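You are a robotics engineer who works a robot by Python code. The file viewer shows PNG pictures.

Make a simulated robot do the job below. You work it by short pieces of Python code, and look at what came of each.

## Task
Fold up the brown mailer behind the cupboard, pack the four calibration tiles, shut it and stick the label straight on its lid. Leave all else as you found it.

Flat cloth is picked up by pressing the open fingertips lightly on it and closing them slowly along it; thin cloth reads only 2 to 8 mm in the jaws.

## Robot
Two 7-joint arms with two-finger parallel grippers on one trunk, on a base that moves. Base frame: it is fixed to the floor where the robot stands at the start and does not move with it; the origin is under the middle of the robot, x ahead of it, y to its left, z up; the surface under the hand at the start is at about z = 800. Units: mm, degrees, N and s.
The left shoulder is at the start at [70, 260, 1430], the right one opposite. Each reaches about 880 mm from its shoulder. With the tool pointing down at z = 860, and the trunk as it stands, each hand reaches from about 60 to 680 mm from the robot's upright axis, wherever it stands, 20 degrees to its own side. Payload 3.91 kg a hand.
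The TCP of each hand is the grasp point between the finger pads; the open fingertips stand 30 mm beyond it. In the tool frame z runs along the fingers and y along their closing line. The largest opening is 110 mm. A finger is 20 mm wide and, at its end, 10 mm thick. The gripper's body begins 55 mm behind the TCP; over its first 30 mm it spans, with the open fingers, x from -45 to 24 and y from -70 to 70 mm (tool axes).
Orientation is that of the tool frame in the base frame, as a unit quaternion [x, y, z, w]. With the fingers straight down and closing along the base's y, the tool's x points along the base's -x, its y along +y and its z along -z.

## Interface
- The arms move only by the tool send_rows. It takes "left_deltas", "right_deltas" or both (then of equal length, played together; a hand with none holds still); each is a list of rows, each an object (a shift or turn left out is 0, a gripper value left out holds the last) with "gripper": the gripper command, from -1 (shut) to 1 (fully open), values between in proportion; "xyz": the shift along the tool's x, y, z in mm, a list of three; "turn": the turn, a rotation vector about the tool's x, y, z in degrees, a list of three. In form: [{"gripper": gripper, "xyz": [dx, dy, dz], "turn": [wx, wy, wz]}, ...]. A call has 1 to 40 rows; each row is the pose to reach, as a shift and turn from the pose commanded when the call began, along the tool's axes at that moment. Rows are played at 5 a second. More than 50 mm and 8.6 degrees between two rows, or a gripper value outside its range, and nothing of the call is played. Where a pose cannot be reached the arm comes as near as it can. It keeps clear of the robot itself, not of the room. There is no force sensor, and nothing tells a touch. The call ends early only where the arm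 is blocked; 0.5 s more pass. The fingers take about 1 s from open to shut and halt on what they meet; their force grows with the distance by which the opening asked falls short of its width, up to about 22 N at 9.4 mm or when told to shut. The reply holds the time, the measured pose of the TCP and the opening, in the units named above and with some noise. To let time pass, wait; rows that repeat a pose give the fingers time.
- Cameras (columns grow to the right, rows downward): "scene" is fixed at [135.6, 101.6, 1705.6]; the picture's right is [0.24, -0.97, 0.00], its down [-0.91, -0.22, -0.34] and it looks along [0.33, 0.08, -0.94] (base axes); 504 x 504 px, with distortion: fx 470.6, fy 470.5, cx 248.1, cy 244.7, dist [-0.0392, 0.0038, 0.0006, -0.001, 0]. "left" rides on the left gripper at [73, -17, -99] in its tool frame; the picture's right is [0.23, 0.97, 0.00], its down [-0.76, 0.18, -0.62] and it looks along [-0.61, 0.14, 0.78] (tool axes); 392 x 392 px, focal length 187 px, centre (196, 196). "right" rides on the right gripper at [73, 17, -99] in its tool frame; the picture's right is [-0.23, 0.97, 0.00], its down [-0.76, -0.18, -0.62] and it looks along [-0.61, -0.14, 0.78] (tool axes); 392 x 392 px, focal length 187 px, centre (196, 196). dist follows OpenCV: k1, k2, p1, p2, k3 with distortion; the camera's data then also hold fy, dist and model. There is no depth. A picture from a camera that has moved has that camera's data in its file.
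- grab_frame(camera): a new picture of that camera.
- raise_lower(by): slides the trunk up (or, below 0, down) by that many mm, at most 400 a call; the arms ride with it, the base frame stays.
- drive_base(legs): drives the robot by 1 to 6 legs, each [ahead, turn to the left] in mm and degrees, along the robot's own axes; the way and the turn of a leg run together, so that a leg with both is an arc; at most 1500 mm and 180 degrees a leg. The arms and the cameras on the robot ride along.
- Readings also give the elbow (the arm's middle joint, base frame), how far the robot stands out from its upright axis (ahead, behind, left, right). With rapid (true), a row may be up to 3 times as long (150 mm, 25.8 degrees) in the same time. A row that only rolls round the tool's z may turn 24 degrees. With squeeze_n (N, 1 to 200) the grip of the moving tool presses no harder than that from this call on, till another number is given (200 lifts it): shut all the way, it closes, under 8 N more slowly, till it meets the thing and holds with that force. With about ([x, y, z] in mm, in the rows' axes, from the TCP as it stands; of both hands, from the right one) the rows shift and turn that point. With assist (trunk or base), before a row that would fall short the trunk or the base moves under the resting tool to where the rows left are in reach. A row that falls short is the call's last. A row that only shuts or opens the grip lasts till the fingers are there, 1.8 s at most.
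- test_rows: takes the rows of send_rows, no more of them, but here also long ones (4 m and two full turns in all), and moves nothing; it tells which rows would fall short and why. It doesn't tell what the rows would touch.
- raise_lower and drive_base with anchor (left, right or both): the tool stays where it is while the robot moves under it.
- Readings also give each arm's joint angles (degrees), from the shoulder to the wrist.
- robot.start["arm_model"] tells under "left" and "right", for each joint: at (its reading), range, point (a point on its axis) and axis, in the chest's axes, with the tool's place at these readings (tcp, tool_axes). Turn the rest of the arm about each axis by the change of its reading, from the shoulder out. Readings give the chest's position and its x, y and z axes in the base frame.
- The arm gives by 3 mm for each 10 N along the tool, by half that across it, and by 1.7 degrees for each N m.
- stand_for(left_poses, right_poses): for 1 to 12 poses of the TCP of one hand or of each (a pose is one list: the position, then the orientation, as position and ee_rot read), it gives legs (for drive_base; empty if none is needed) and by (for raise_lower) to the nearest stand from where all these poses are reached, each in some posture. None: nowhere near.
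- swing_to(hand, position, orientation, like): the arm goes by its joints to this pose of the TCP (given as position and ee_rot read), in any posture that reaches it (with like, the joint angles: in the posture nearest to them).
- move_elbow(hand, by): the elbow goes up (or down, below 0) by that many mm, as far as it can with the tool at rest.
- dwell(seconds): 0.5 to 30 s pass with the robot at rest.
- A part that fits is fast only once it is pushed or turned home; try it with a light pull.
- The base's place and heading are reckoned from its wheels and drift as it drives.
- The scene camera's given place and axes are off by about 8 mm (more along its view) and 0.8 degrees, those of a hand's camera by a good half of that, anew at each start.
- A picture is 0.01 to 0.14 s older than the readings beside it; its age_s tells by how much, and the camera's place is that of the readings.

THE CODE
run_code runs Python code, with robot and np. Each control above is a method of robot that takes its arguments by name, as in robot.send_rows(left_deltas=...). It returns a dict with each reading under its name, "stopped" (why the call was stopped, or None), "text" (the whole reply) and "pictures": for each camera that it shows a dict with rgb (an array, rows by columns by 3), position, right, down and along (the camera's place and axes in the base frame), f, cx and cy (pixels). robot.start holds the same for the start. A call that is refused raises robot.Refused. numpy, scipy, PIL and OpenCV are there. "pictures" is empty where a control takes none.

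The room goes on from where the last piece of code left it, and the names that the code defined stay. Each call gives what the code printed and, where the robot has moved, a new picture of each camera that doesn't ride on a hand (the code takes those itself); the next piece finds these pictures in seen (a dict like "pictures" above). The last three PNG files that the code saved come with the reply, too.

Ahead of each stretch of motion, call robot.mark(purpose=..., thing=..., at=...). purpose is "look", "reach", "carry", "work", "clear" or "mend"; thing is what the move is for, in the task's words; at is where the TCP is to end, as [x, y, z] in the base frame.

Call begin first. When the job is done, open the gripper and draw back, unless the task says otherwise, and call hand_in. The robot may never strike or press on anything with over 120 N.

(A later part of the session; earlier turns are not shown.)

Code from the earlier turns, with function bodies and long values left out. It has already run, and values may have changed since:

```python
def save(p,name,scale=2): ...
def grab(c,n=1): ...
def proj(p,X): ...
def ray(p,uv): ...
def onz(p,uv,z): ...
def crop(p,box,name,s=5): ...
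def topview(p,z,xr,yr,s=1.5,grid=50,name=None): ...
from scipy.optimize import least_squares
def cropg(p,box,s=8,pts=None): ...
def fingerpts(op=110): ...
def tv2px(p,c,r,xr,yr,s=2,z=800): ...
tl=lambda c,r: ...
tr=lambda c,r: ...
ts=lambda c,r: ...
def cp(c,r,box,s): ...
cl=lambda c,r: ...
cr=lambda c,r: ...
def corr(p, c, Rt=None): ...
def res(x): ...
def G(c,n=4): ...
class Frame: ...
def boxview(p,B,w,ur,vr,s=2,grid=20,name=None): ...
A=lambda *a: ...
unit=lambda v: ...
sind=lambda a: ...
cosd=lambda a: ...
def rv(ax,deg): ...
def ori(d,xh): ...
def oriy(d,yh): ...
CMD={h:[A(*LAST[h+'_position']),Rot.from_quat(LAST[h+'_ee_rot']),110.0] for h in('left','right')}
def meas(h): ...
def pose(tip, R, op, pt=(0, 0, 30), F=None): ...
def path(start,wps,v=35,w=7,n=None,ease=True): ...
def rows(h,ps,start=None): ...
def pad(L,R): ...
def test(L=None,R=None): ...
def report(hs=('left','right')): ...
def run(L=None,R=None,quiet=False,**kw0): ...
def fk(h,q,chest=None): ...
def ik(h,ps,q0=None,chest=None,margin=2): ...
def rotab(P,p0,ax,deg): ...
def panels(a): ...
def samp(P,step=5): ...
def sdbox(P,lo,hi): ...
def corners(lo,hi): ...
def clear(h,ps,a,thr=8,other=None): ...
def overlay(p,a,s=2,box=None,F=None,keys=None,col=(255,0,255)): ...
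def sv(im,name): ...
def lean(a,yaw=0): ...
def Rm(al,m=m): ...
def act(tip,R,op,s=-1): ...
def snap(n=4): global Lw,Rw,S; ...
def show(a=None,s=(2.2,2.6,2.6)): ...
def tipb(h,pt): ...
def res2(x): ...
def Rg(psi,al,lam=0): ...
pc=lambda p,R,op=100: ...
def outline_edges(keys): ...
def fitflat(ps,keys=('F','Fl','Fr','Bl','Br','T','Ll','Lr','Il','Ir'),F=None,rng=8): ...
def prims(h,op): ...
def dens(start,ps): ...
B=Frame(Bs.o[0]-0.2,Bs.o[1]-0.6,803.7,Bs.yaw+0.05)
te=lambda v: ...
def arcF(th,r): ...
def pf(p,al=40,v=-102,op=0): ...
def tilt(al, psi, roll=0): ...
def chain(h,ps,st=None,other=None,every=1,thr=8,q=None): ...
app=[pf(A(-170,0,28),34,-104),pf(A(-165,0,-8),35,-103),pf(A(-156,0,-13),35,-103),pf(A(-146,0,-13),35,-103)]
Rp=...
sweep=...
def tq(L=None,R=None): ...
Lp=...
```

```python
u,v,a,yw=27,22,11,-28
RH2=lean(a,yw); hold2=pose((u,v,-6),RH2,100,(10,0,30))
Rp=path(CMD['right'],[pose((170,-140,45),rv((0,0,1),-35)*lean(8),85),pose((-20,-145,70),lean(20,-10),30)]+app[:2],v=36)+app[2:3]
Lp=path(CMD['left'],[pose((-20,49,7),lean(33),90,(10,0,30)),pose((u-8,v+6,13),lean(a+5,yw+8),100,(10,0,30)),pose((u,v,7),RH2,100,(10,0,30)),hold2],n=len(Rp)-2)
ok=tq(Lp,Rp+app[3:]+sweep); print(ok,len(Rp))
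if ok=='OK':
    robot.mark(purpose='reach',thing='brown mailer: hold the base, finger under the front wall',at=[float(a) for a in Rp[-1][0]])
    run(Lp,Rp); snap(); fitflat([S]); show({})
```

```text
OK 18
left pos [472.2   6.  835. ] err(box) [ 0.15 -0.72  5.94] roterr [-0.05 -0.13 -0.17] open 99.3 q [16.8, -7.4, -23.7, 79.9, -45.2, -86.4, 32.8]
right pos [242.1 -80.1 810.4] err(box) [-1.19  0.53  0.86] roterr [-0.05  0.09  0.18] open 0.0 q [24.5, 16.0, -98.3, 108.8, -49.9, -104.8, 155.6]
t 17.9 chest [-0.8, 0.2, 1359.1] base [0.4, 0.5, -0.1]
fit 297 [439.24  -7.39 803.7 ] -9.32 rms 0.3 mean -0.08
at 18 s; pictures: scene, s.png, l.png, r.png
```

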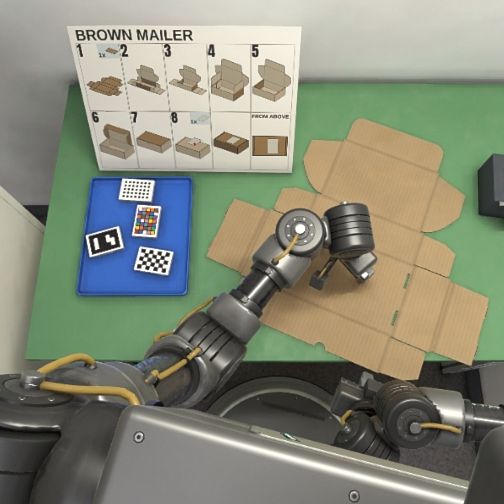

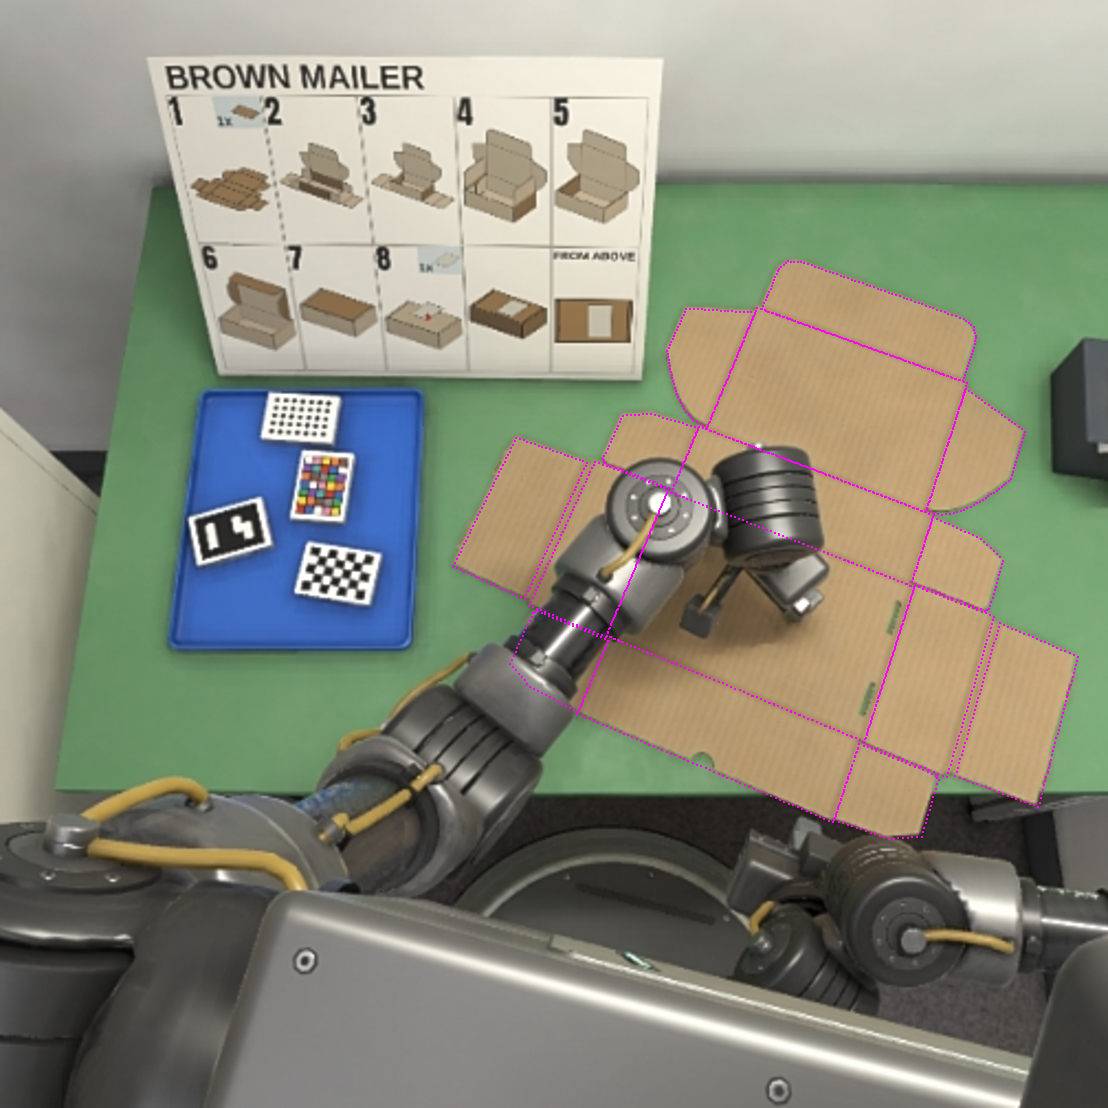

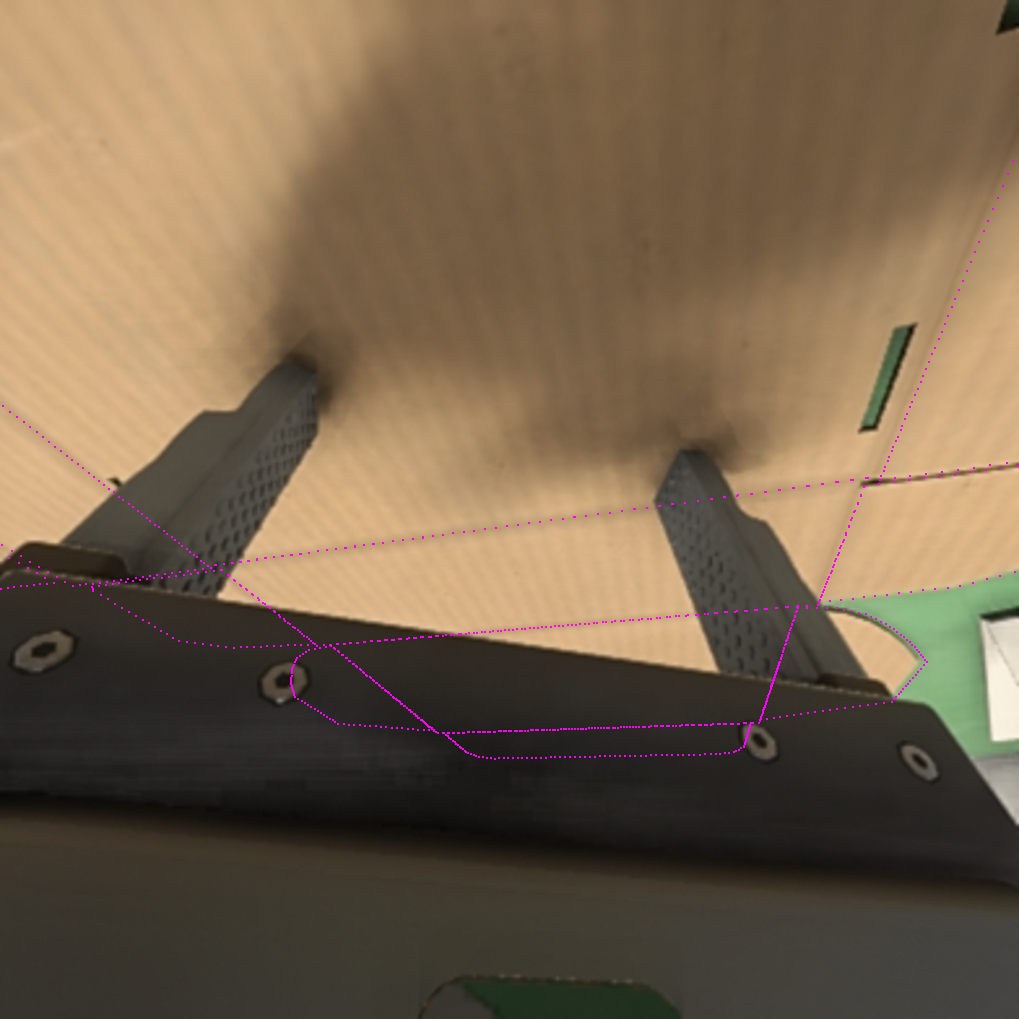

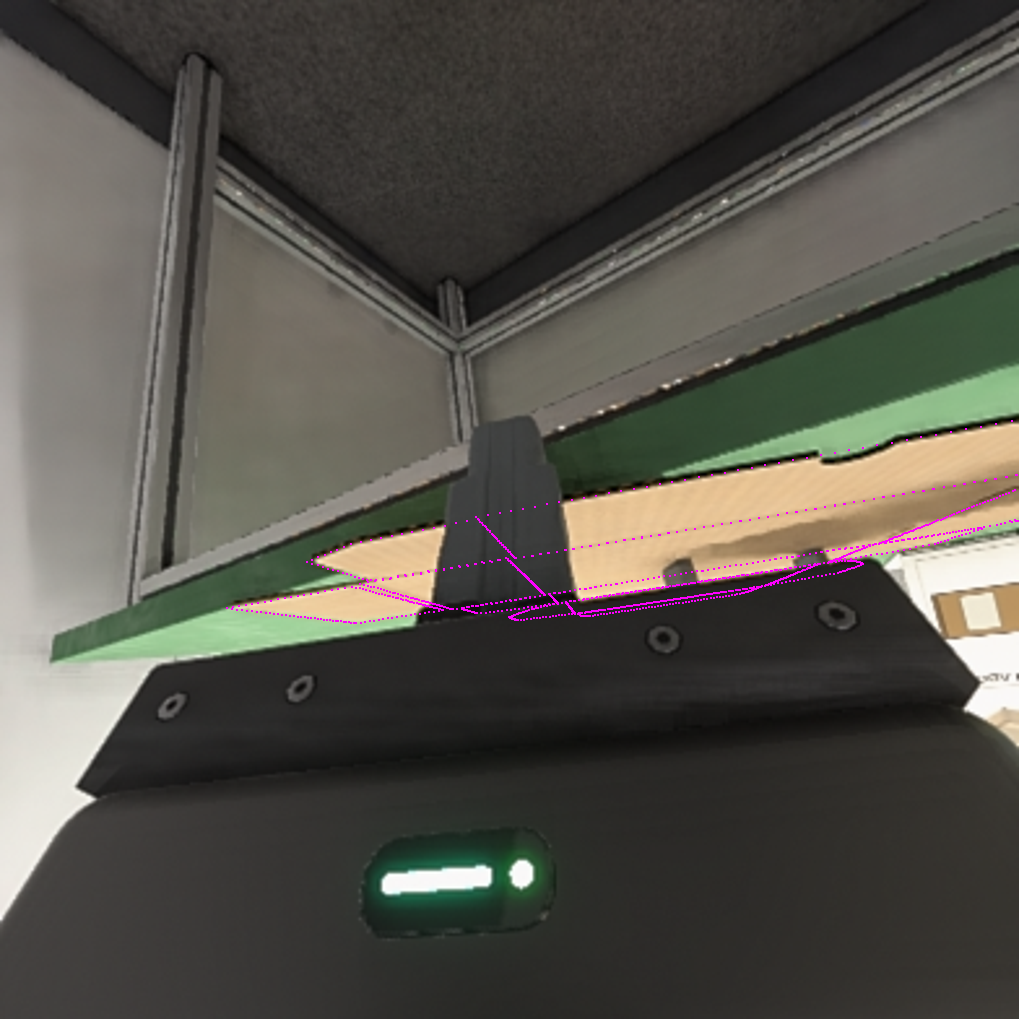

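```python
Rp=dens(CMD['right'],app[3:]+sweep)
robot.mark(purpose='work',thing='brown mailer: fold up the front wall',at=[float(a) for a in Rp[-1][0]])
run(R=Rp); snap(); show({'F':120})
```

```text
left pos [473.7   5.7 833.6] err(box) [ 1.68 -0.78  4.54] roterr [-0.1  -0.23  0.2 ] open 99.3 q [16.9, -7.1, -24.1, 79.9, -44.8, -85.8, 33.1]
right pos [351.5 -63.3 873.3] err(box) [-2.59  1.63  2.15] roterr [0.06 0.1  0.21] open 0.0 q [22.6, 16.6, -73.7, 112.5, -44.3, -101.7, 126.2]
t 20.7 chest [-0.7, 0.6, 1361.0] base [0.4, 0.5, -0.1]
at 21 s; pictures: scene, s.png, l.png, r.png
```

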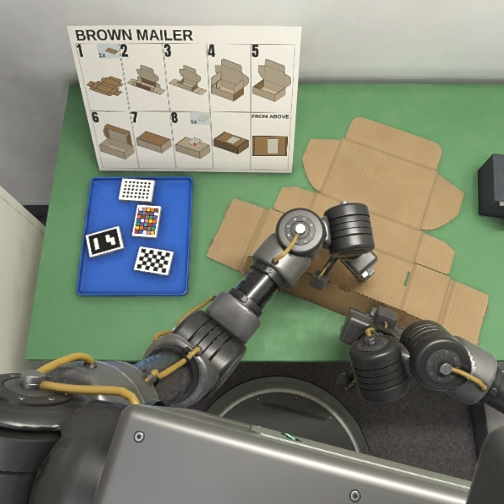

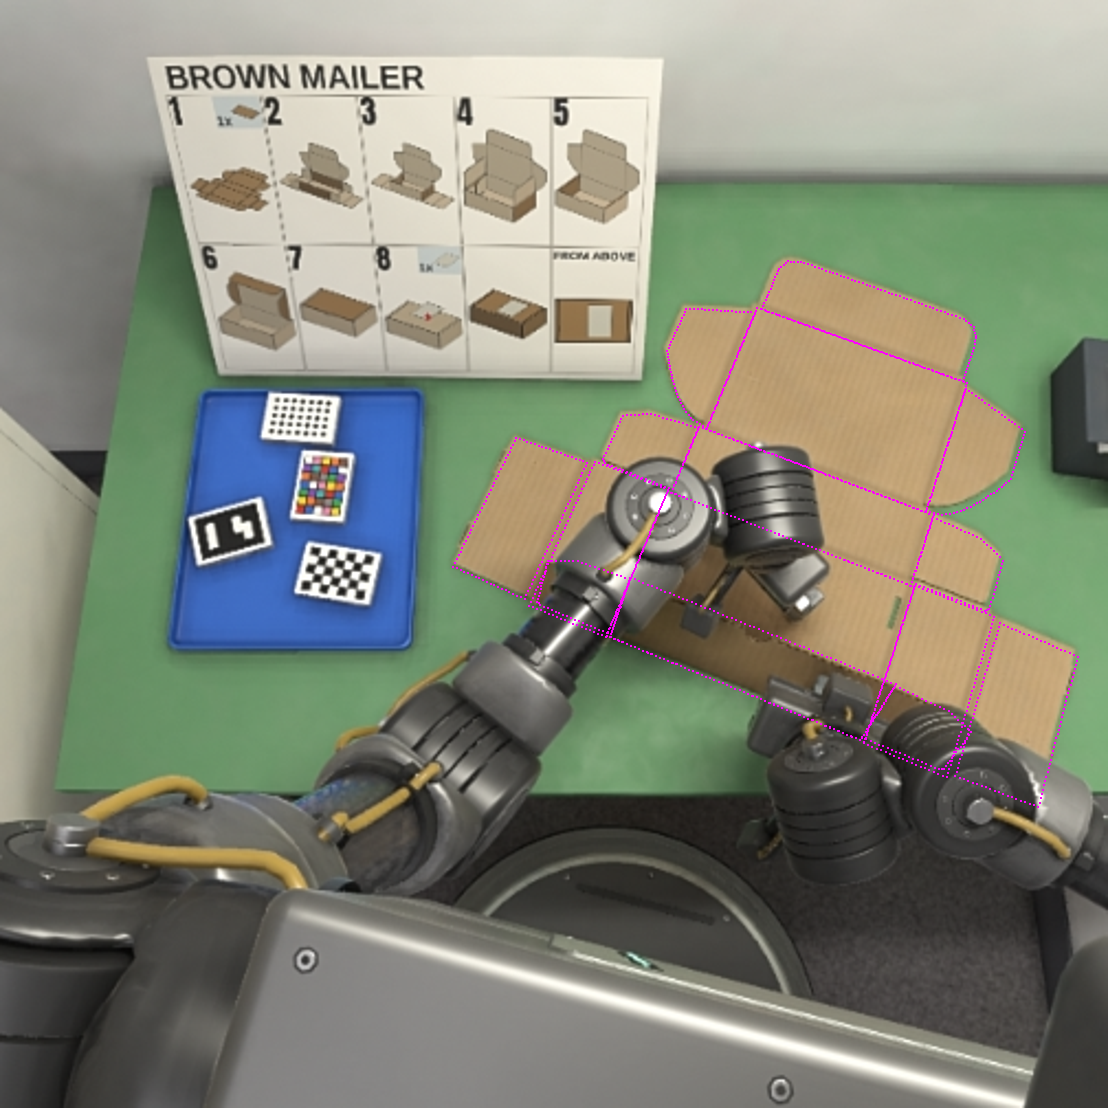

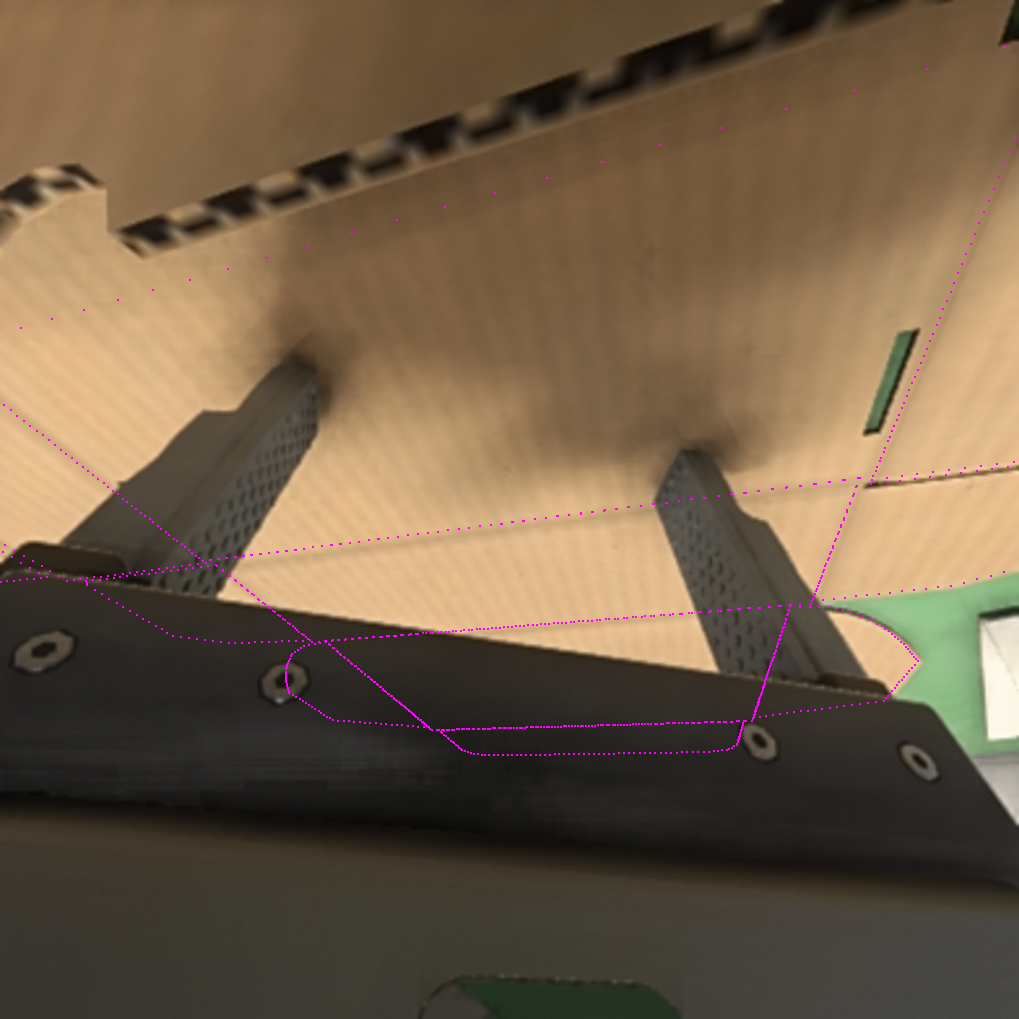

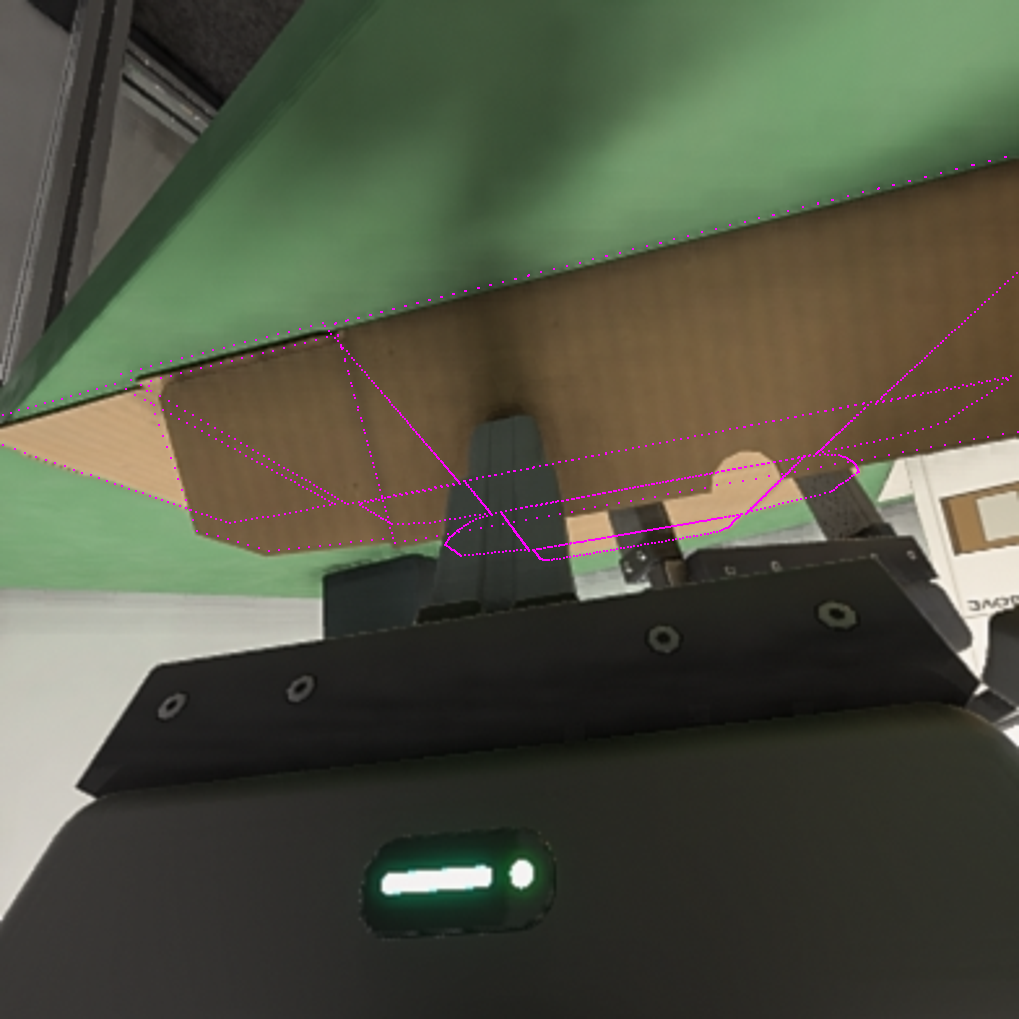

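```python
def fitst(a,keys,picks,fitB=False,F=None,verbose=True):
    # picks: (pic,(col,row),panel,i) vertex, or (pic,(col,row),panel,(i,j)) edge
    F=F or B
    def mk(z):
        aa=dict(a); aa.update(dict(zip(keys,z)))
        FF=Frame(F.o[0]+z[-3],F.o[1]+z[-2],F.o[2],F.yaw+z[-1]) if fitB else F
        return aa,FF
    def f(z):
        aa,FF=mk(z); Pn=panels(aa); r=[]
        for p,uv,k,i in picks:
            d=unit(ray(p,uv)); 
            if isinstance(i,tuple):
                P_,Q_=FF.w(Pn[k][i[0]]),FF.w(Pn[k][i[1]]); n=unit(np.cross(d,Q_-P_)); r.append(n@(P_-p['position']))
            else: r+=list(np.cross(d,FF.w(Pn[k][i])-p['position']))
        if fitB: r+=list(z[-3:]*[0.02,0.02,0.05])
        return np.array(r)
    so=least_squares(f,[a.get(k,0.) for k in keys]+([0,0,0] if fitB else []))
    aa,FF=mk(so.x)
    if verbose: print({k:round(float(v),1) for k,v in aa.items()},FF.o,round(FF.yaw,2),'res',so.fun.round(1))
    return aa,FF
px=lambda c,r,s,box=(0,0):A(box[0]+c/s-0.5,box[1]+r/s-0.5)
Bn=fitflat([S],keys=('Bl','Br','T','Ll','Lr','Il','Ir'))
fitst({'F':110},['F'],[(Lw,px(300,192,2.6),'F',(1,2)),(Lw,px(800,27,2.6),'F',(1,2))],F=Bn)
print(tipb('right',(-10,0,30)))
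Rp=dens(CMD['right'],[pf(arcF(th,57),35,-70) for th in(105,88,74)])
robot.mark(purpose='work',thing='brown mailer: let the front wall spring back',at=[float(a) for a in Rp[-1][0]])
run(R=Rp); snap(); show({'F':80})
```

```text
fit 254 [442.71  -7.23 803.7 ] -8.73 rms 0.34 mean -0.1
{'F': 113.4} [442.71  -7.23 803.7 ] -8.73 res [-0.  0.]
[-51.92 -68.26  50.72]
left pos [473.7   5.7 833.6] err(box) [ 1.68 -0.78  4.54] roterr [-0.1  -0.23  0.2 ] open 99.3 q [16.9, -7.1, -24.1, 79.9, -44.8, -85.9, 33.1]
right pos [308.7 -56.9 877.6] err(box) [-1.51  1.09  2.18] roterr [0.06 0.1  0.21] open 0.0 q [19.8, 15.8, -77.5, 116.1, -43.8, -107.4, 128.8]
t 21.8 chest [-0.5, 0.6, 1360.9] base [0.4, 0.5, -0.1]
at 22 s; pictures: scene, s.png, l.png, r.png
```

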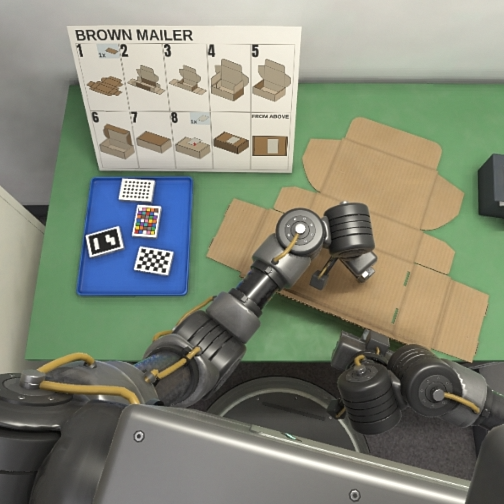

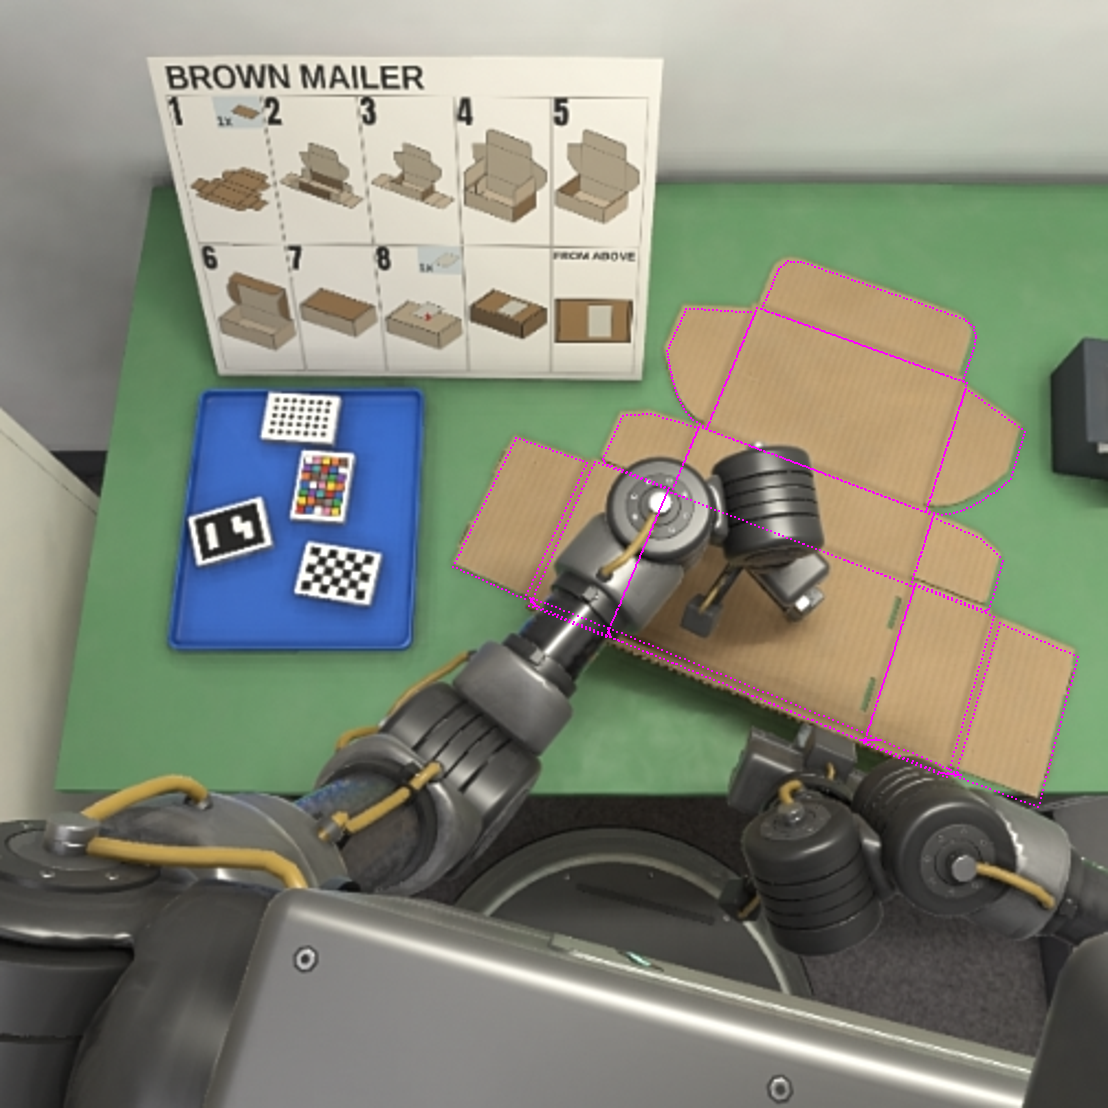

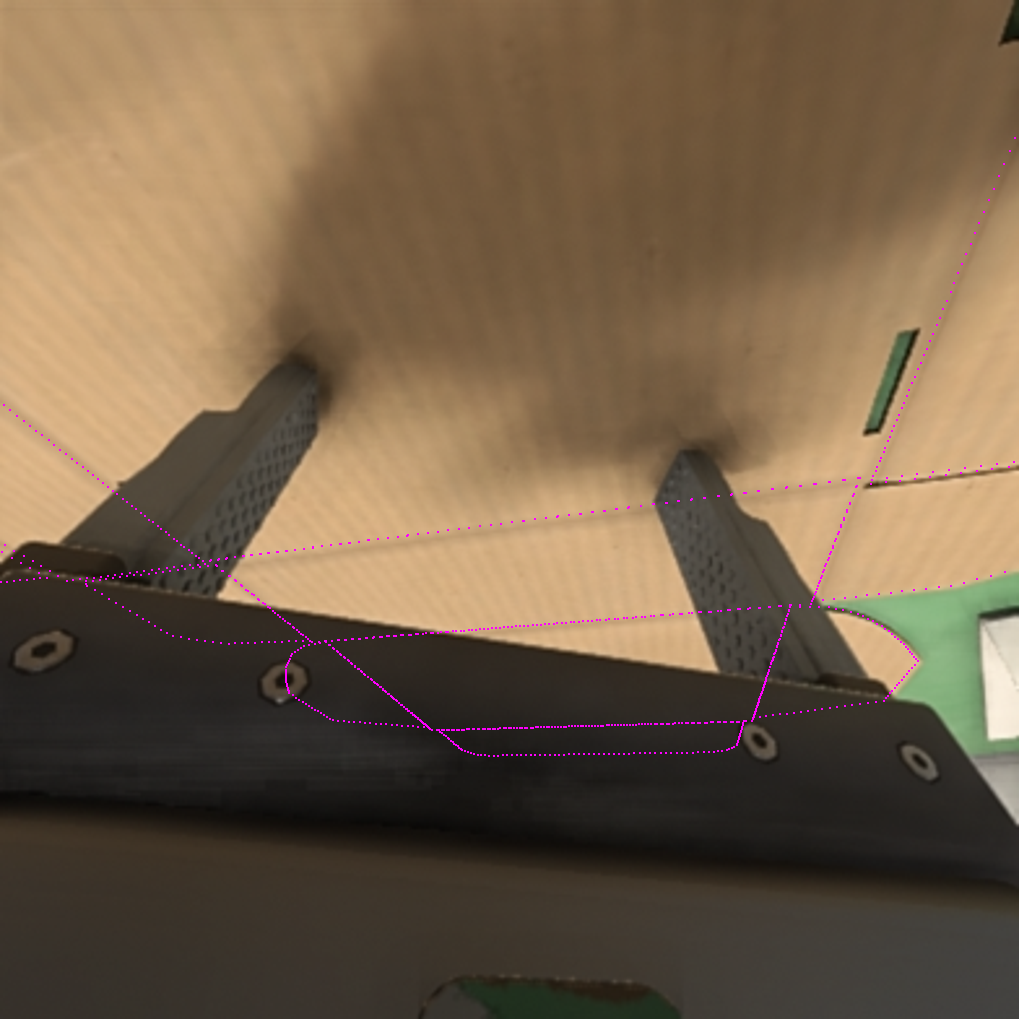

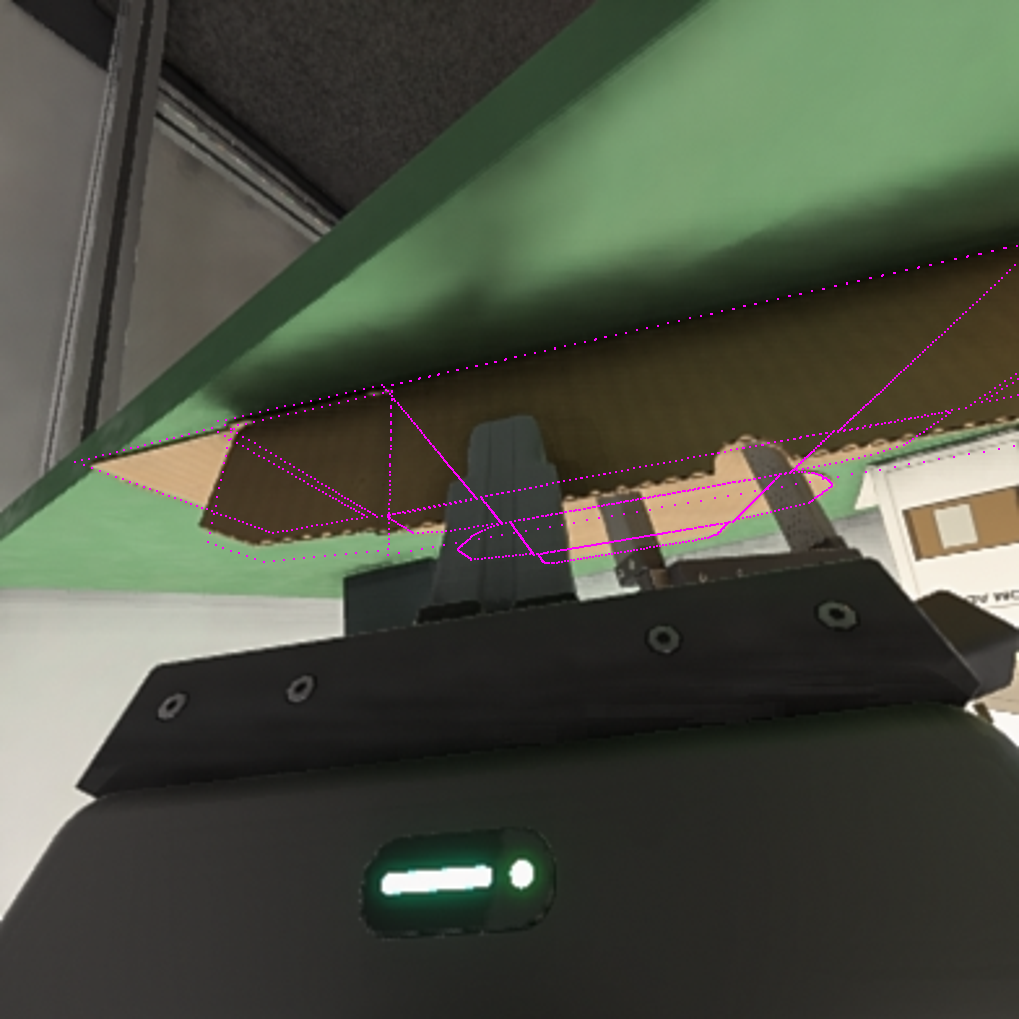

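```python
B=Frame(Bn.o[0]-0.3,Bn.o[1]-0.5,803.5,Bn.yaw+0.05)
fitst({'F':70},['F'],[(Rw,px(203,524,2.6),'Fr',3),(Rw,px(258,541,2.6),'Fr',2),(Rw,px(900,433,2.6),'F',(1,2))])
print(tipb('right',(-10,0,30)))
Rp=dens(CMD['right'],[pf(arcF(th,58),35,-70) for th in(55,38)])
robot.mark(purpose='work',thing='brown mailer: let the front wall spring back',at=[float(a) for a in Rp[-1][0]])
run(R=Rp); snap(); sv(overlay(Rw,{'F':55},2.6,keys=['F','Fr']),'r.png'); sv(overlay(S,{'F':55},4,(230,240,504,420),keys=['F','Fr']),'s.png')
```

```text
{'F': 68.3} [442.41  -7.73 803.5 ] -8.68 res [-1.9 -0.8 -2.  -1.8 -0.5 -3.2  1.6]
[-99.4  -68.9   55.22]
left pos [473.7   5.7 833.6] err(box) [ 1.67 -0.8   4.54] roterr [-0.11 -0.22  0.2 ] open 99.3 q [16.9, -7.1, -24.1, 79.9, -44.8, -85.9, 33.1]
right pos [284.4 -52.9 856.5] err(box) [-0.86  1.51  1.13] roterr [0.13 0.25 0.19] open 0.0 q [21.3, 15.0, -84.6, 113.3, -45.8, -107.3, 137.3]
t 22.6 chest [-0.4, 0.7, 1360.9] base [0.4, 0.5, -0.1]
at 23 s; pictures: scene, r.png, s.png
```

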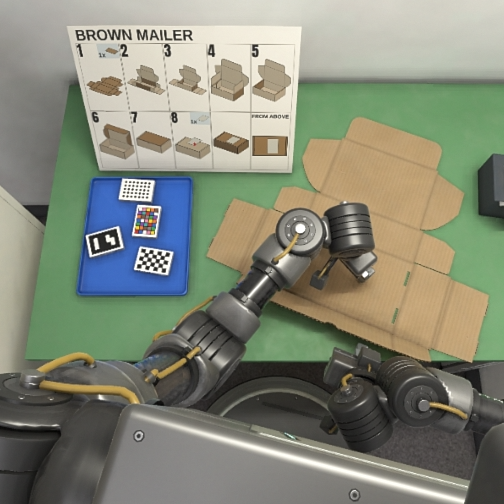

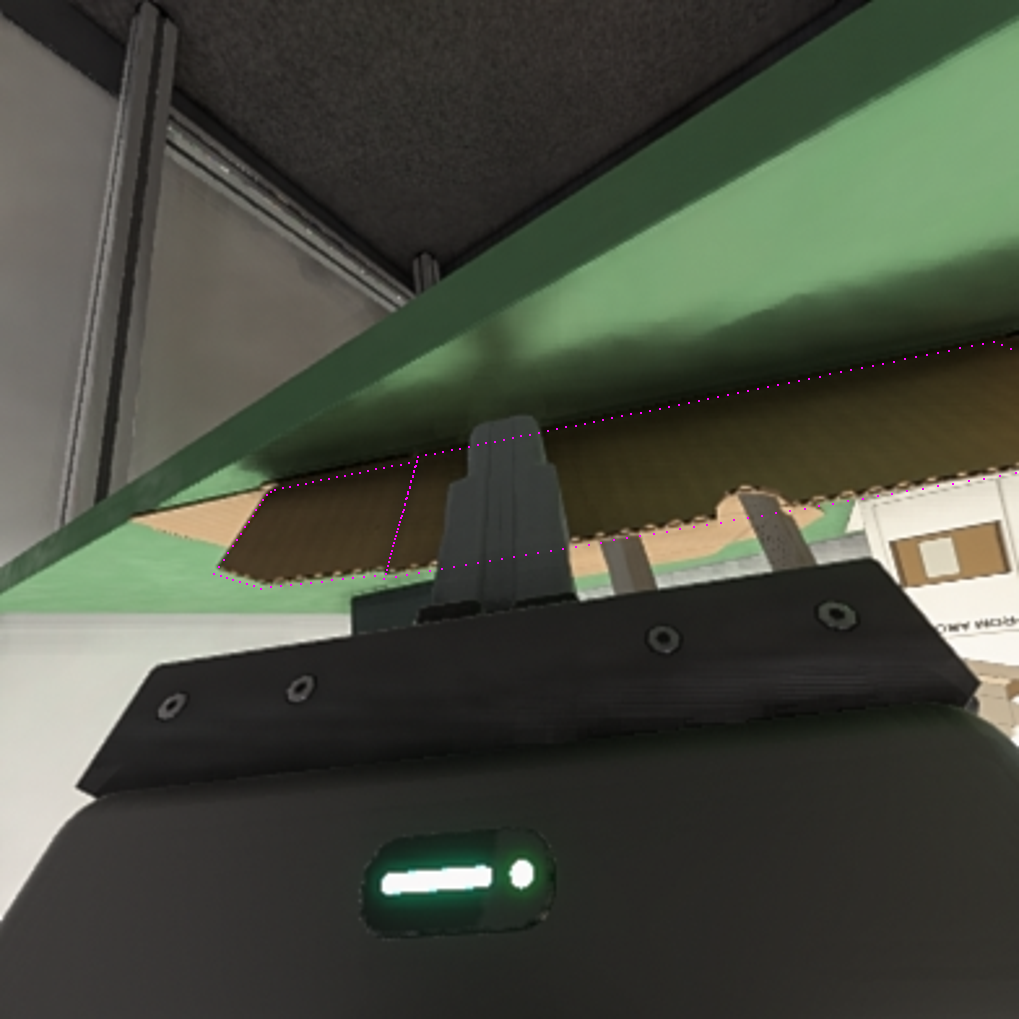

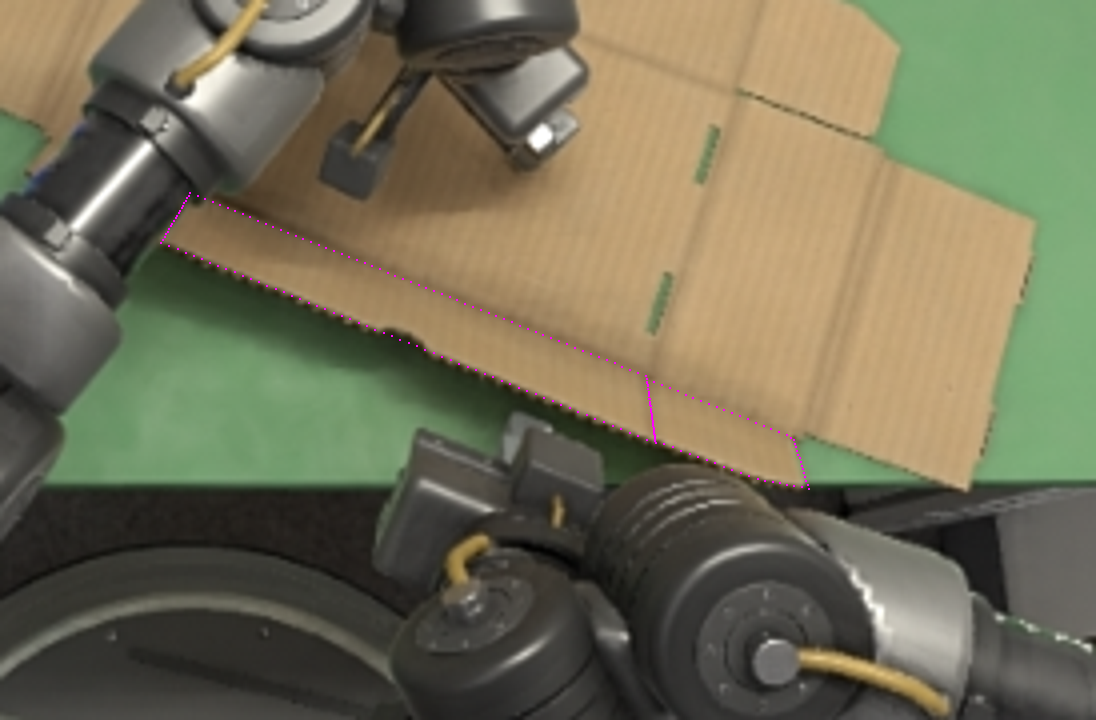

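```python
fitst({'F':55},['F'],[(Rw,px(218,569,2.6),'Fr',3),(Rw,px(262,581,2.6),'Fr',2),(Rw,px(900,484,2.6),'F',(1,2))])
RH3=lean(10,-10); hold3=pose((42,45,-8),RH3,100,(10,0,30))
Lp=[pose((28,22,1),RH2,100,(10,0,30)),pose((33,30,7),lean(11,-21),100,(10,0,30)),pose((39,40,7),lean(10,-14),100,(10,0,30)),pose((42,45,2),RH3,100,(10,0,30)),pose((42,45,-5),RH3,100,(10,0,30)),hold3]
def pf2(th,r,al,v): 
    # lowest tip edge against the wall's outer face
    Rr_=lean(al); n=A(-sind(th),0,-cosd(th)); pt=max([(-10,0,30),(10,0,30)],key=lambda q:-(Rr_.apply(q)@n))
    c=arcF(th,r)+A(0,v,0); return pose(c,Rr_,0,pt)
sw=[pf2(th,57,al,v) for th,al,v in[(38,35,-70)]*4+[(50,35,-68),(66,35,-66),(84,34,-64),(102,32,-64),(118,30,-64),(132,28,-64),(143,26,-64),(150,25,-64),(152,25,-64)]]
sw=dens(CMD['right'],sw)
print(tq(dens(CMD['left'],Lp),sw),clear('left',hold3,{'F':175}),[clear('right',s_,{},other=hold3) for s_ in sw[-4:]])
```

```text
{'F': 53.3} [442.41  -7.73 803.5 ] -8.68 res [-0.8 -0.  -2.1 -0.9 -0.5 -1.4  0.7]
OK ['f+/table -6', 'f+/base -3', 'f+/B 6', 'f-/table -6', 'f-/base -4'] [['body/other 21'], ['body/other 19'], ['body/other 17'], ['body/other 17']]
at 23 s; pictures: scene
```

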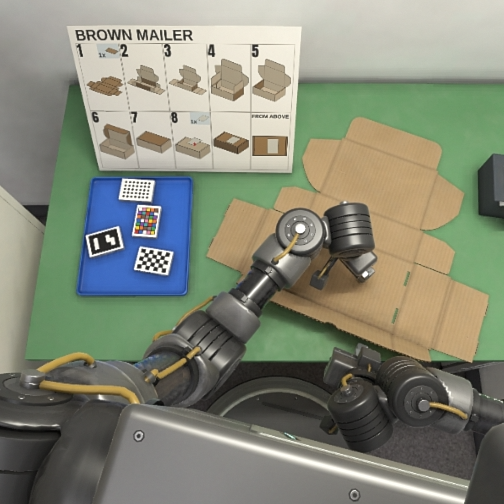

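```python
sw=[pf2(th,57,al,v) for th,al,v in[(38,35,-70),(40,35,-70),(43,35,-70),(47,35,-70),(52,35,-69),(66,35,-68),(84,34,-68),(102,32,-68),(118,30,-68),(132,28,-68),(143,26,-68),(150,25,-68),(152,25,-68)]]
sw=dens(CMD['right'],sw)
robot.mark(purpose='work',thing='brown mailer: crease the front wall deeper',at=[float(a) for a in sw[-1][0]])
run(dens(CMD['left'],Lp),sw); snap()
Bn=fitflat([S],keys=('Bl','Br','T','Ll','Lr','Il','Ir')); B=Frame(Bn.o[0]-0.3,Bn.o[1]-0.5,803.5,Bn.yaw+0.05)
sv(overlay(Lw,{'F':149},2.6,keys=['F','base']),'l.png'); sv(overlay(Rw,{'F':149},2.6,keys=['F','Fr']),'r.png'); sv(overlay(S,{'F':149},4,(230,200,504,400),keys=['F','Fr']),'s.png')
```

```text
left pos [494.6  29.4 834.4] err(box) [-0.58  0.39  7.62] roterr [-0.1  -0.46 -0.04] open 99.4 q [18.7, -5.5, -25.6, 78.4, -34.9, -86.7, 42.5]
right pos [380.  -67.8 860.2] err(box) [-4.02 -0.8   7.15] roterr [ 0.27 -0.35  0.16] open 0.0 q [14.7, 14.1, -55.7, 108.1, -38.0, -94.4, 102.7]
t 25.6 chest [-1.6, -0.3, 1359.6] base [0.4, 0.5, -0.1]
fit 251 [443.11  -7.25 803.5 ] -8.66 rms 0.37 mean -0.13
at 26 s; pictures: scene, l.png, r.png, s.png
```

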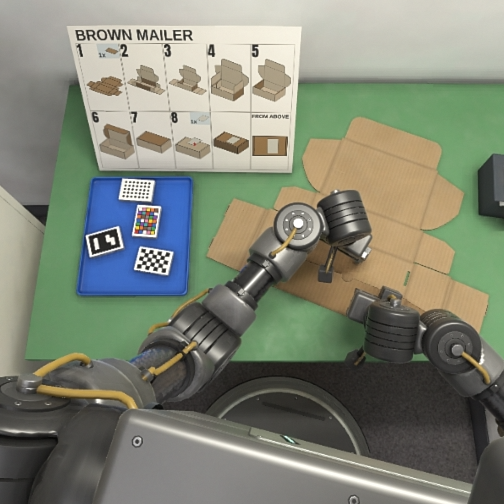

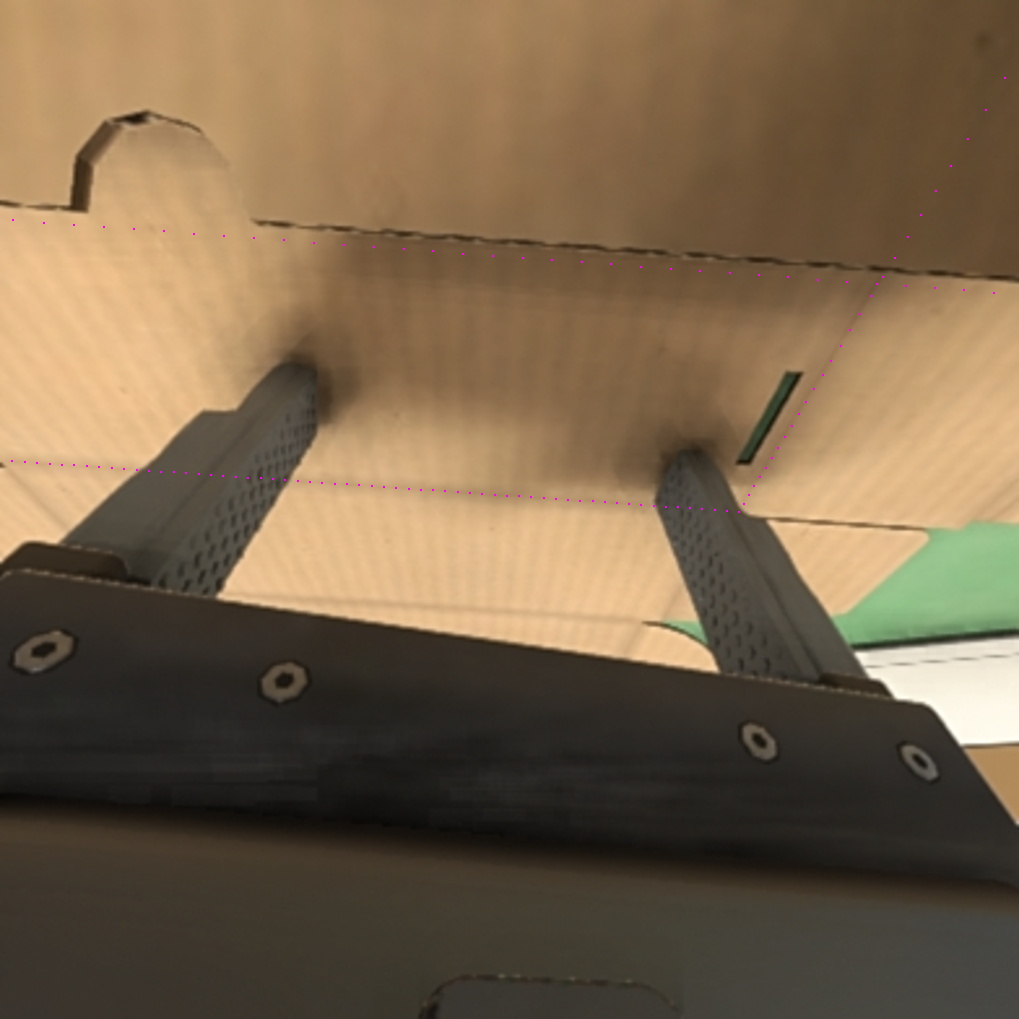

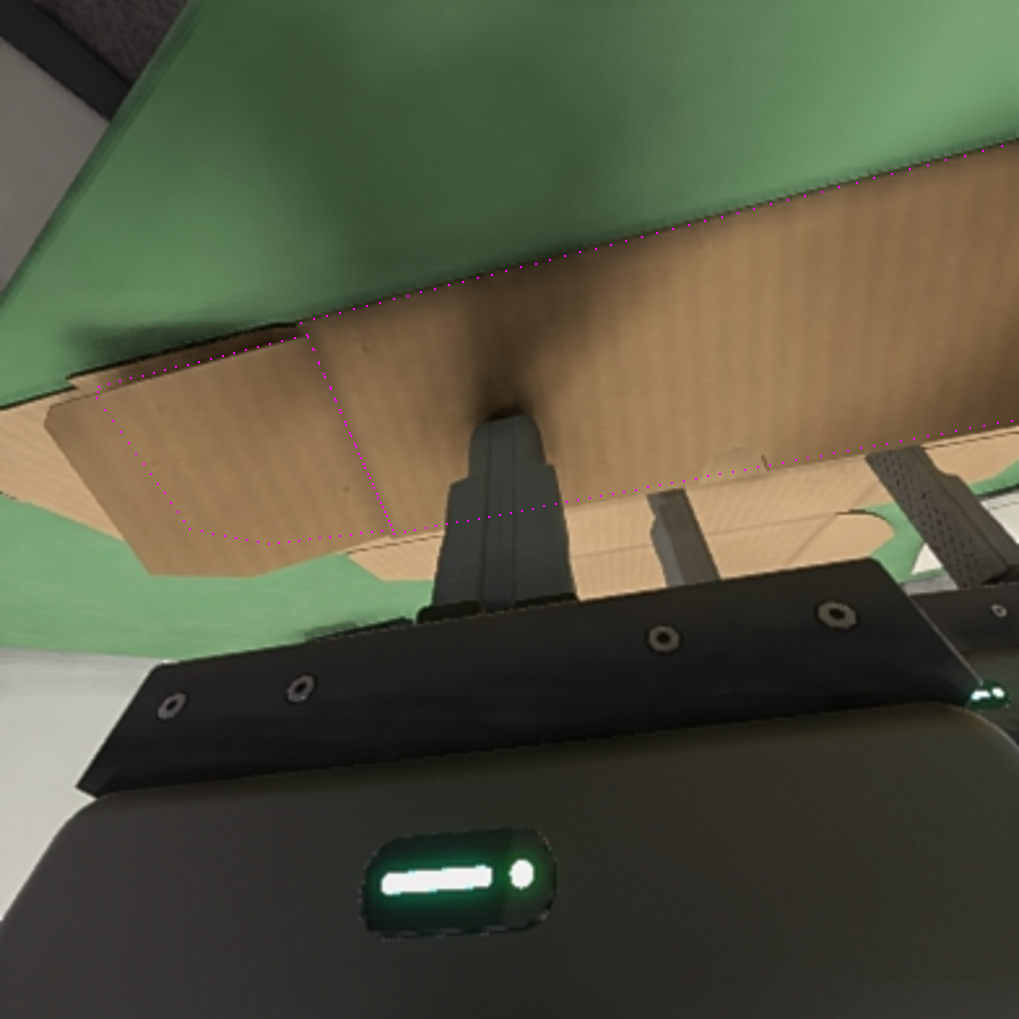

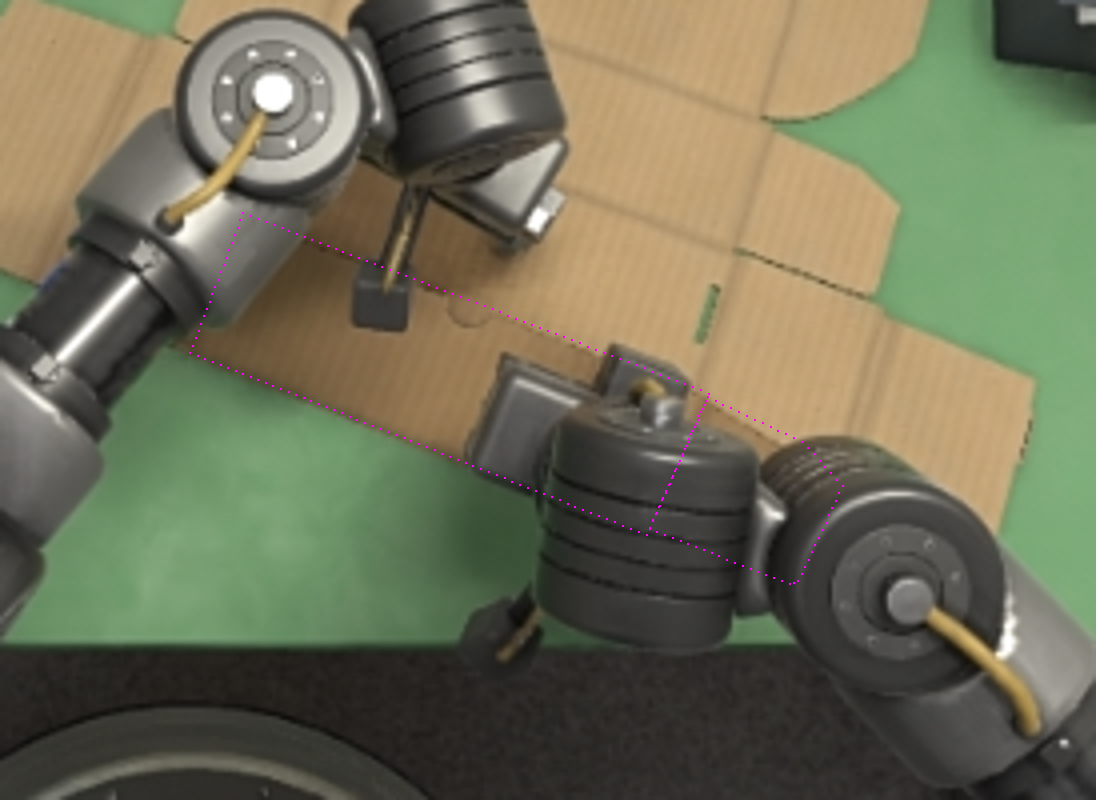

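```python
fitst({'F':145},['F'],[(Lw,px(300,225,2.6),'F',(1,2)),(Lw,px(800,263,2.6),'F',(1,2))])
fitst({'F':145,'Fr':-10},['F','Fr'],[(Lw,px(300,225,2.6),'F',(1,2)),(Lw,px(800,263,2.6),'F',(1,2)),(Rw,px(152,575,2.6),'Fr',3),(Rw,px(255,576,2.6),'Fr',2),(Rw,px(45,421,2.6),'Fr',4)])
Rp=dens(CMD['right'],[pf2(th,57,al,-68) for th,al in[(138,27),(118,30),(96,33),(75,35),(58,35)]])
robot.mark(purpose='work',thing='brown mailer: let the front wall spring back',at=[float(a) for a in Rp[-1][0]])
run(R=Rp); snap(); sv(overlay(Rw,{'F':80},2.6,keys=['F','Fr']),'r.png'); sv(overlay(S,{'F':80},4,(230,200,504,400),keys=['F','Fr']),'s.png')
```

```text
{'F': 143.3} [442.81  -7.75 803.5 ] -8.61 res [ 0.1 -0.1]
{'F': 146.3, 'Fr': -19.4} [442.81  -7.75 803.5 ] -8.61 res [ 1.1  1.   0.7  0.6 -0.3 -0.   0.6 -1.4 -0.8  0.1 -0.7]
left pos [494.8  29.4 834.3] err(box) [-0.38  0.42  7.52] roterr [-0.11 -0.34  0.07] open 99.4 q [18.6, -5.7, -25.3, 78.5, -35.0, -87.1, 42.5]
right pos [300.1 -54.9 869. ] err(box) [-0.66  0.02  0.62] roterr [0.14 0.1  0.12] open 0.0 q [21.2, 15.9, -81.2, 115.2, -43.3, -106.8, 131.5]
t 28.4 chest [-2.0, -1.1, 1360.9] base [0.4, 0.5, -0.1]
at 28 s; pictures: scene, r.png, s.png
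```

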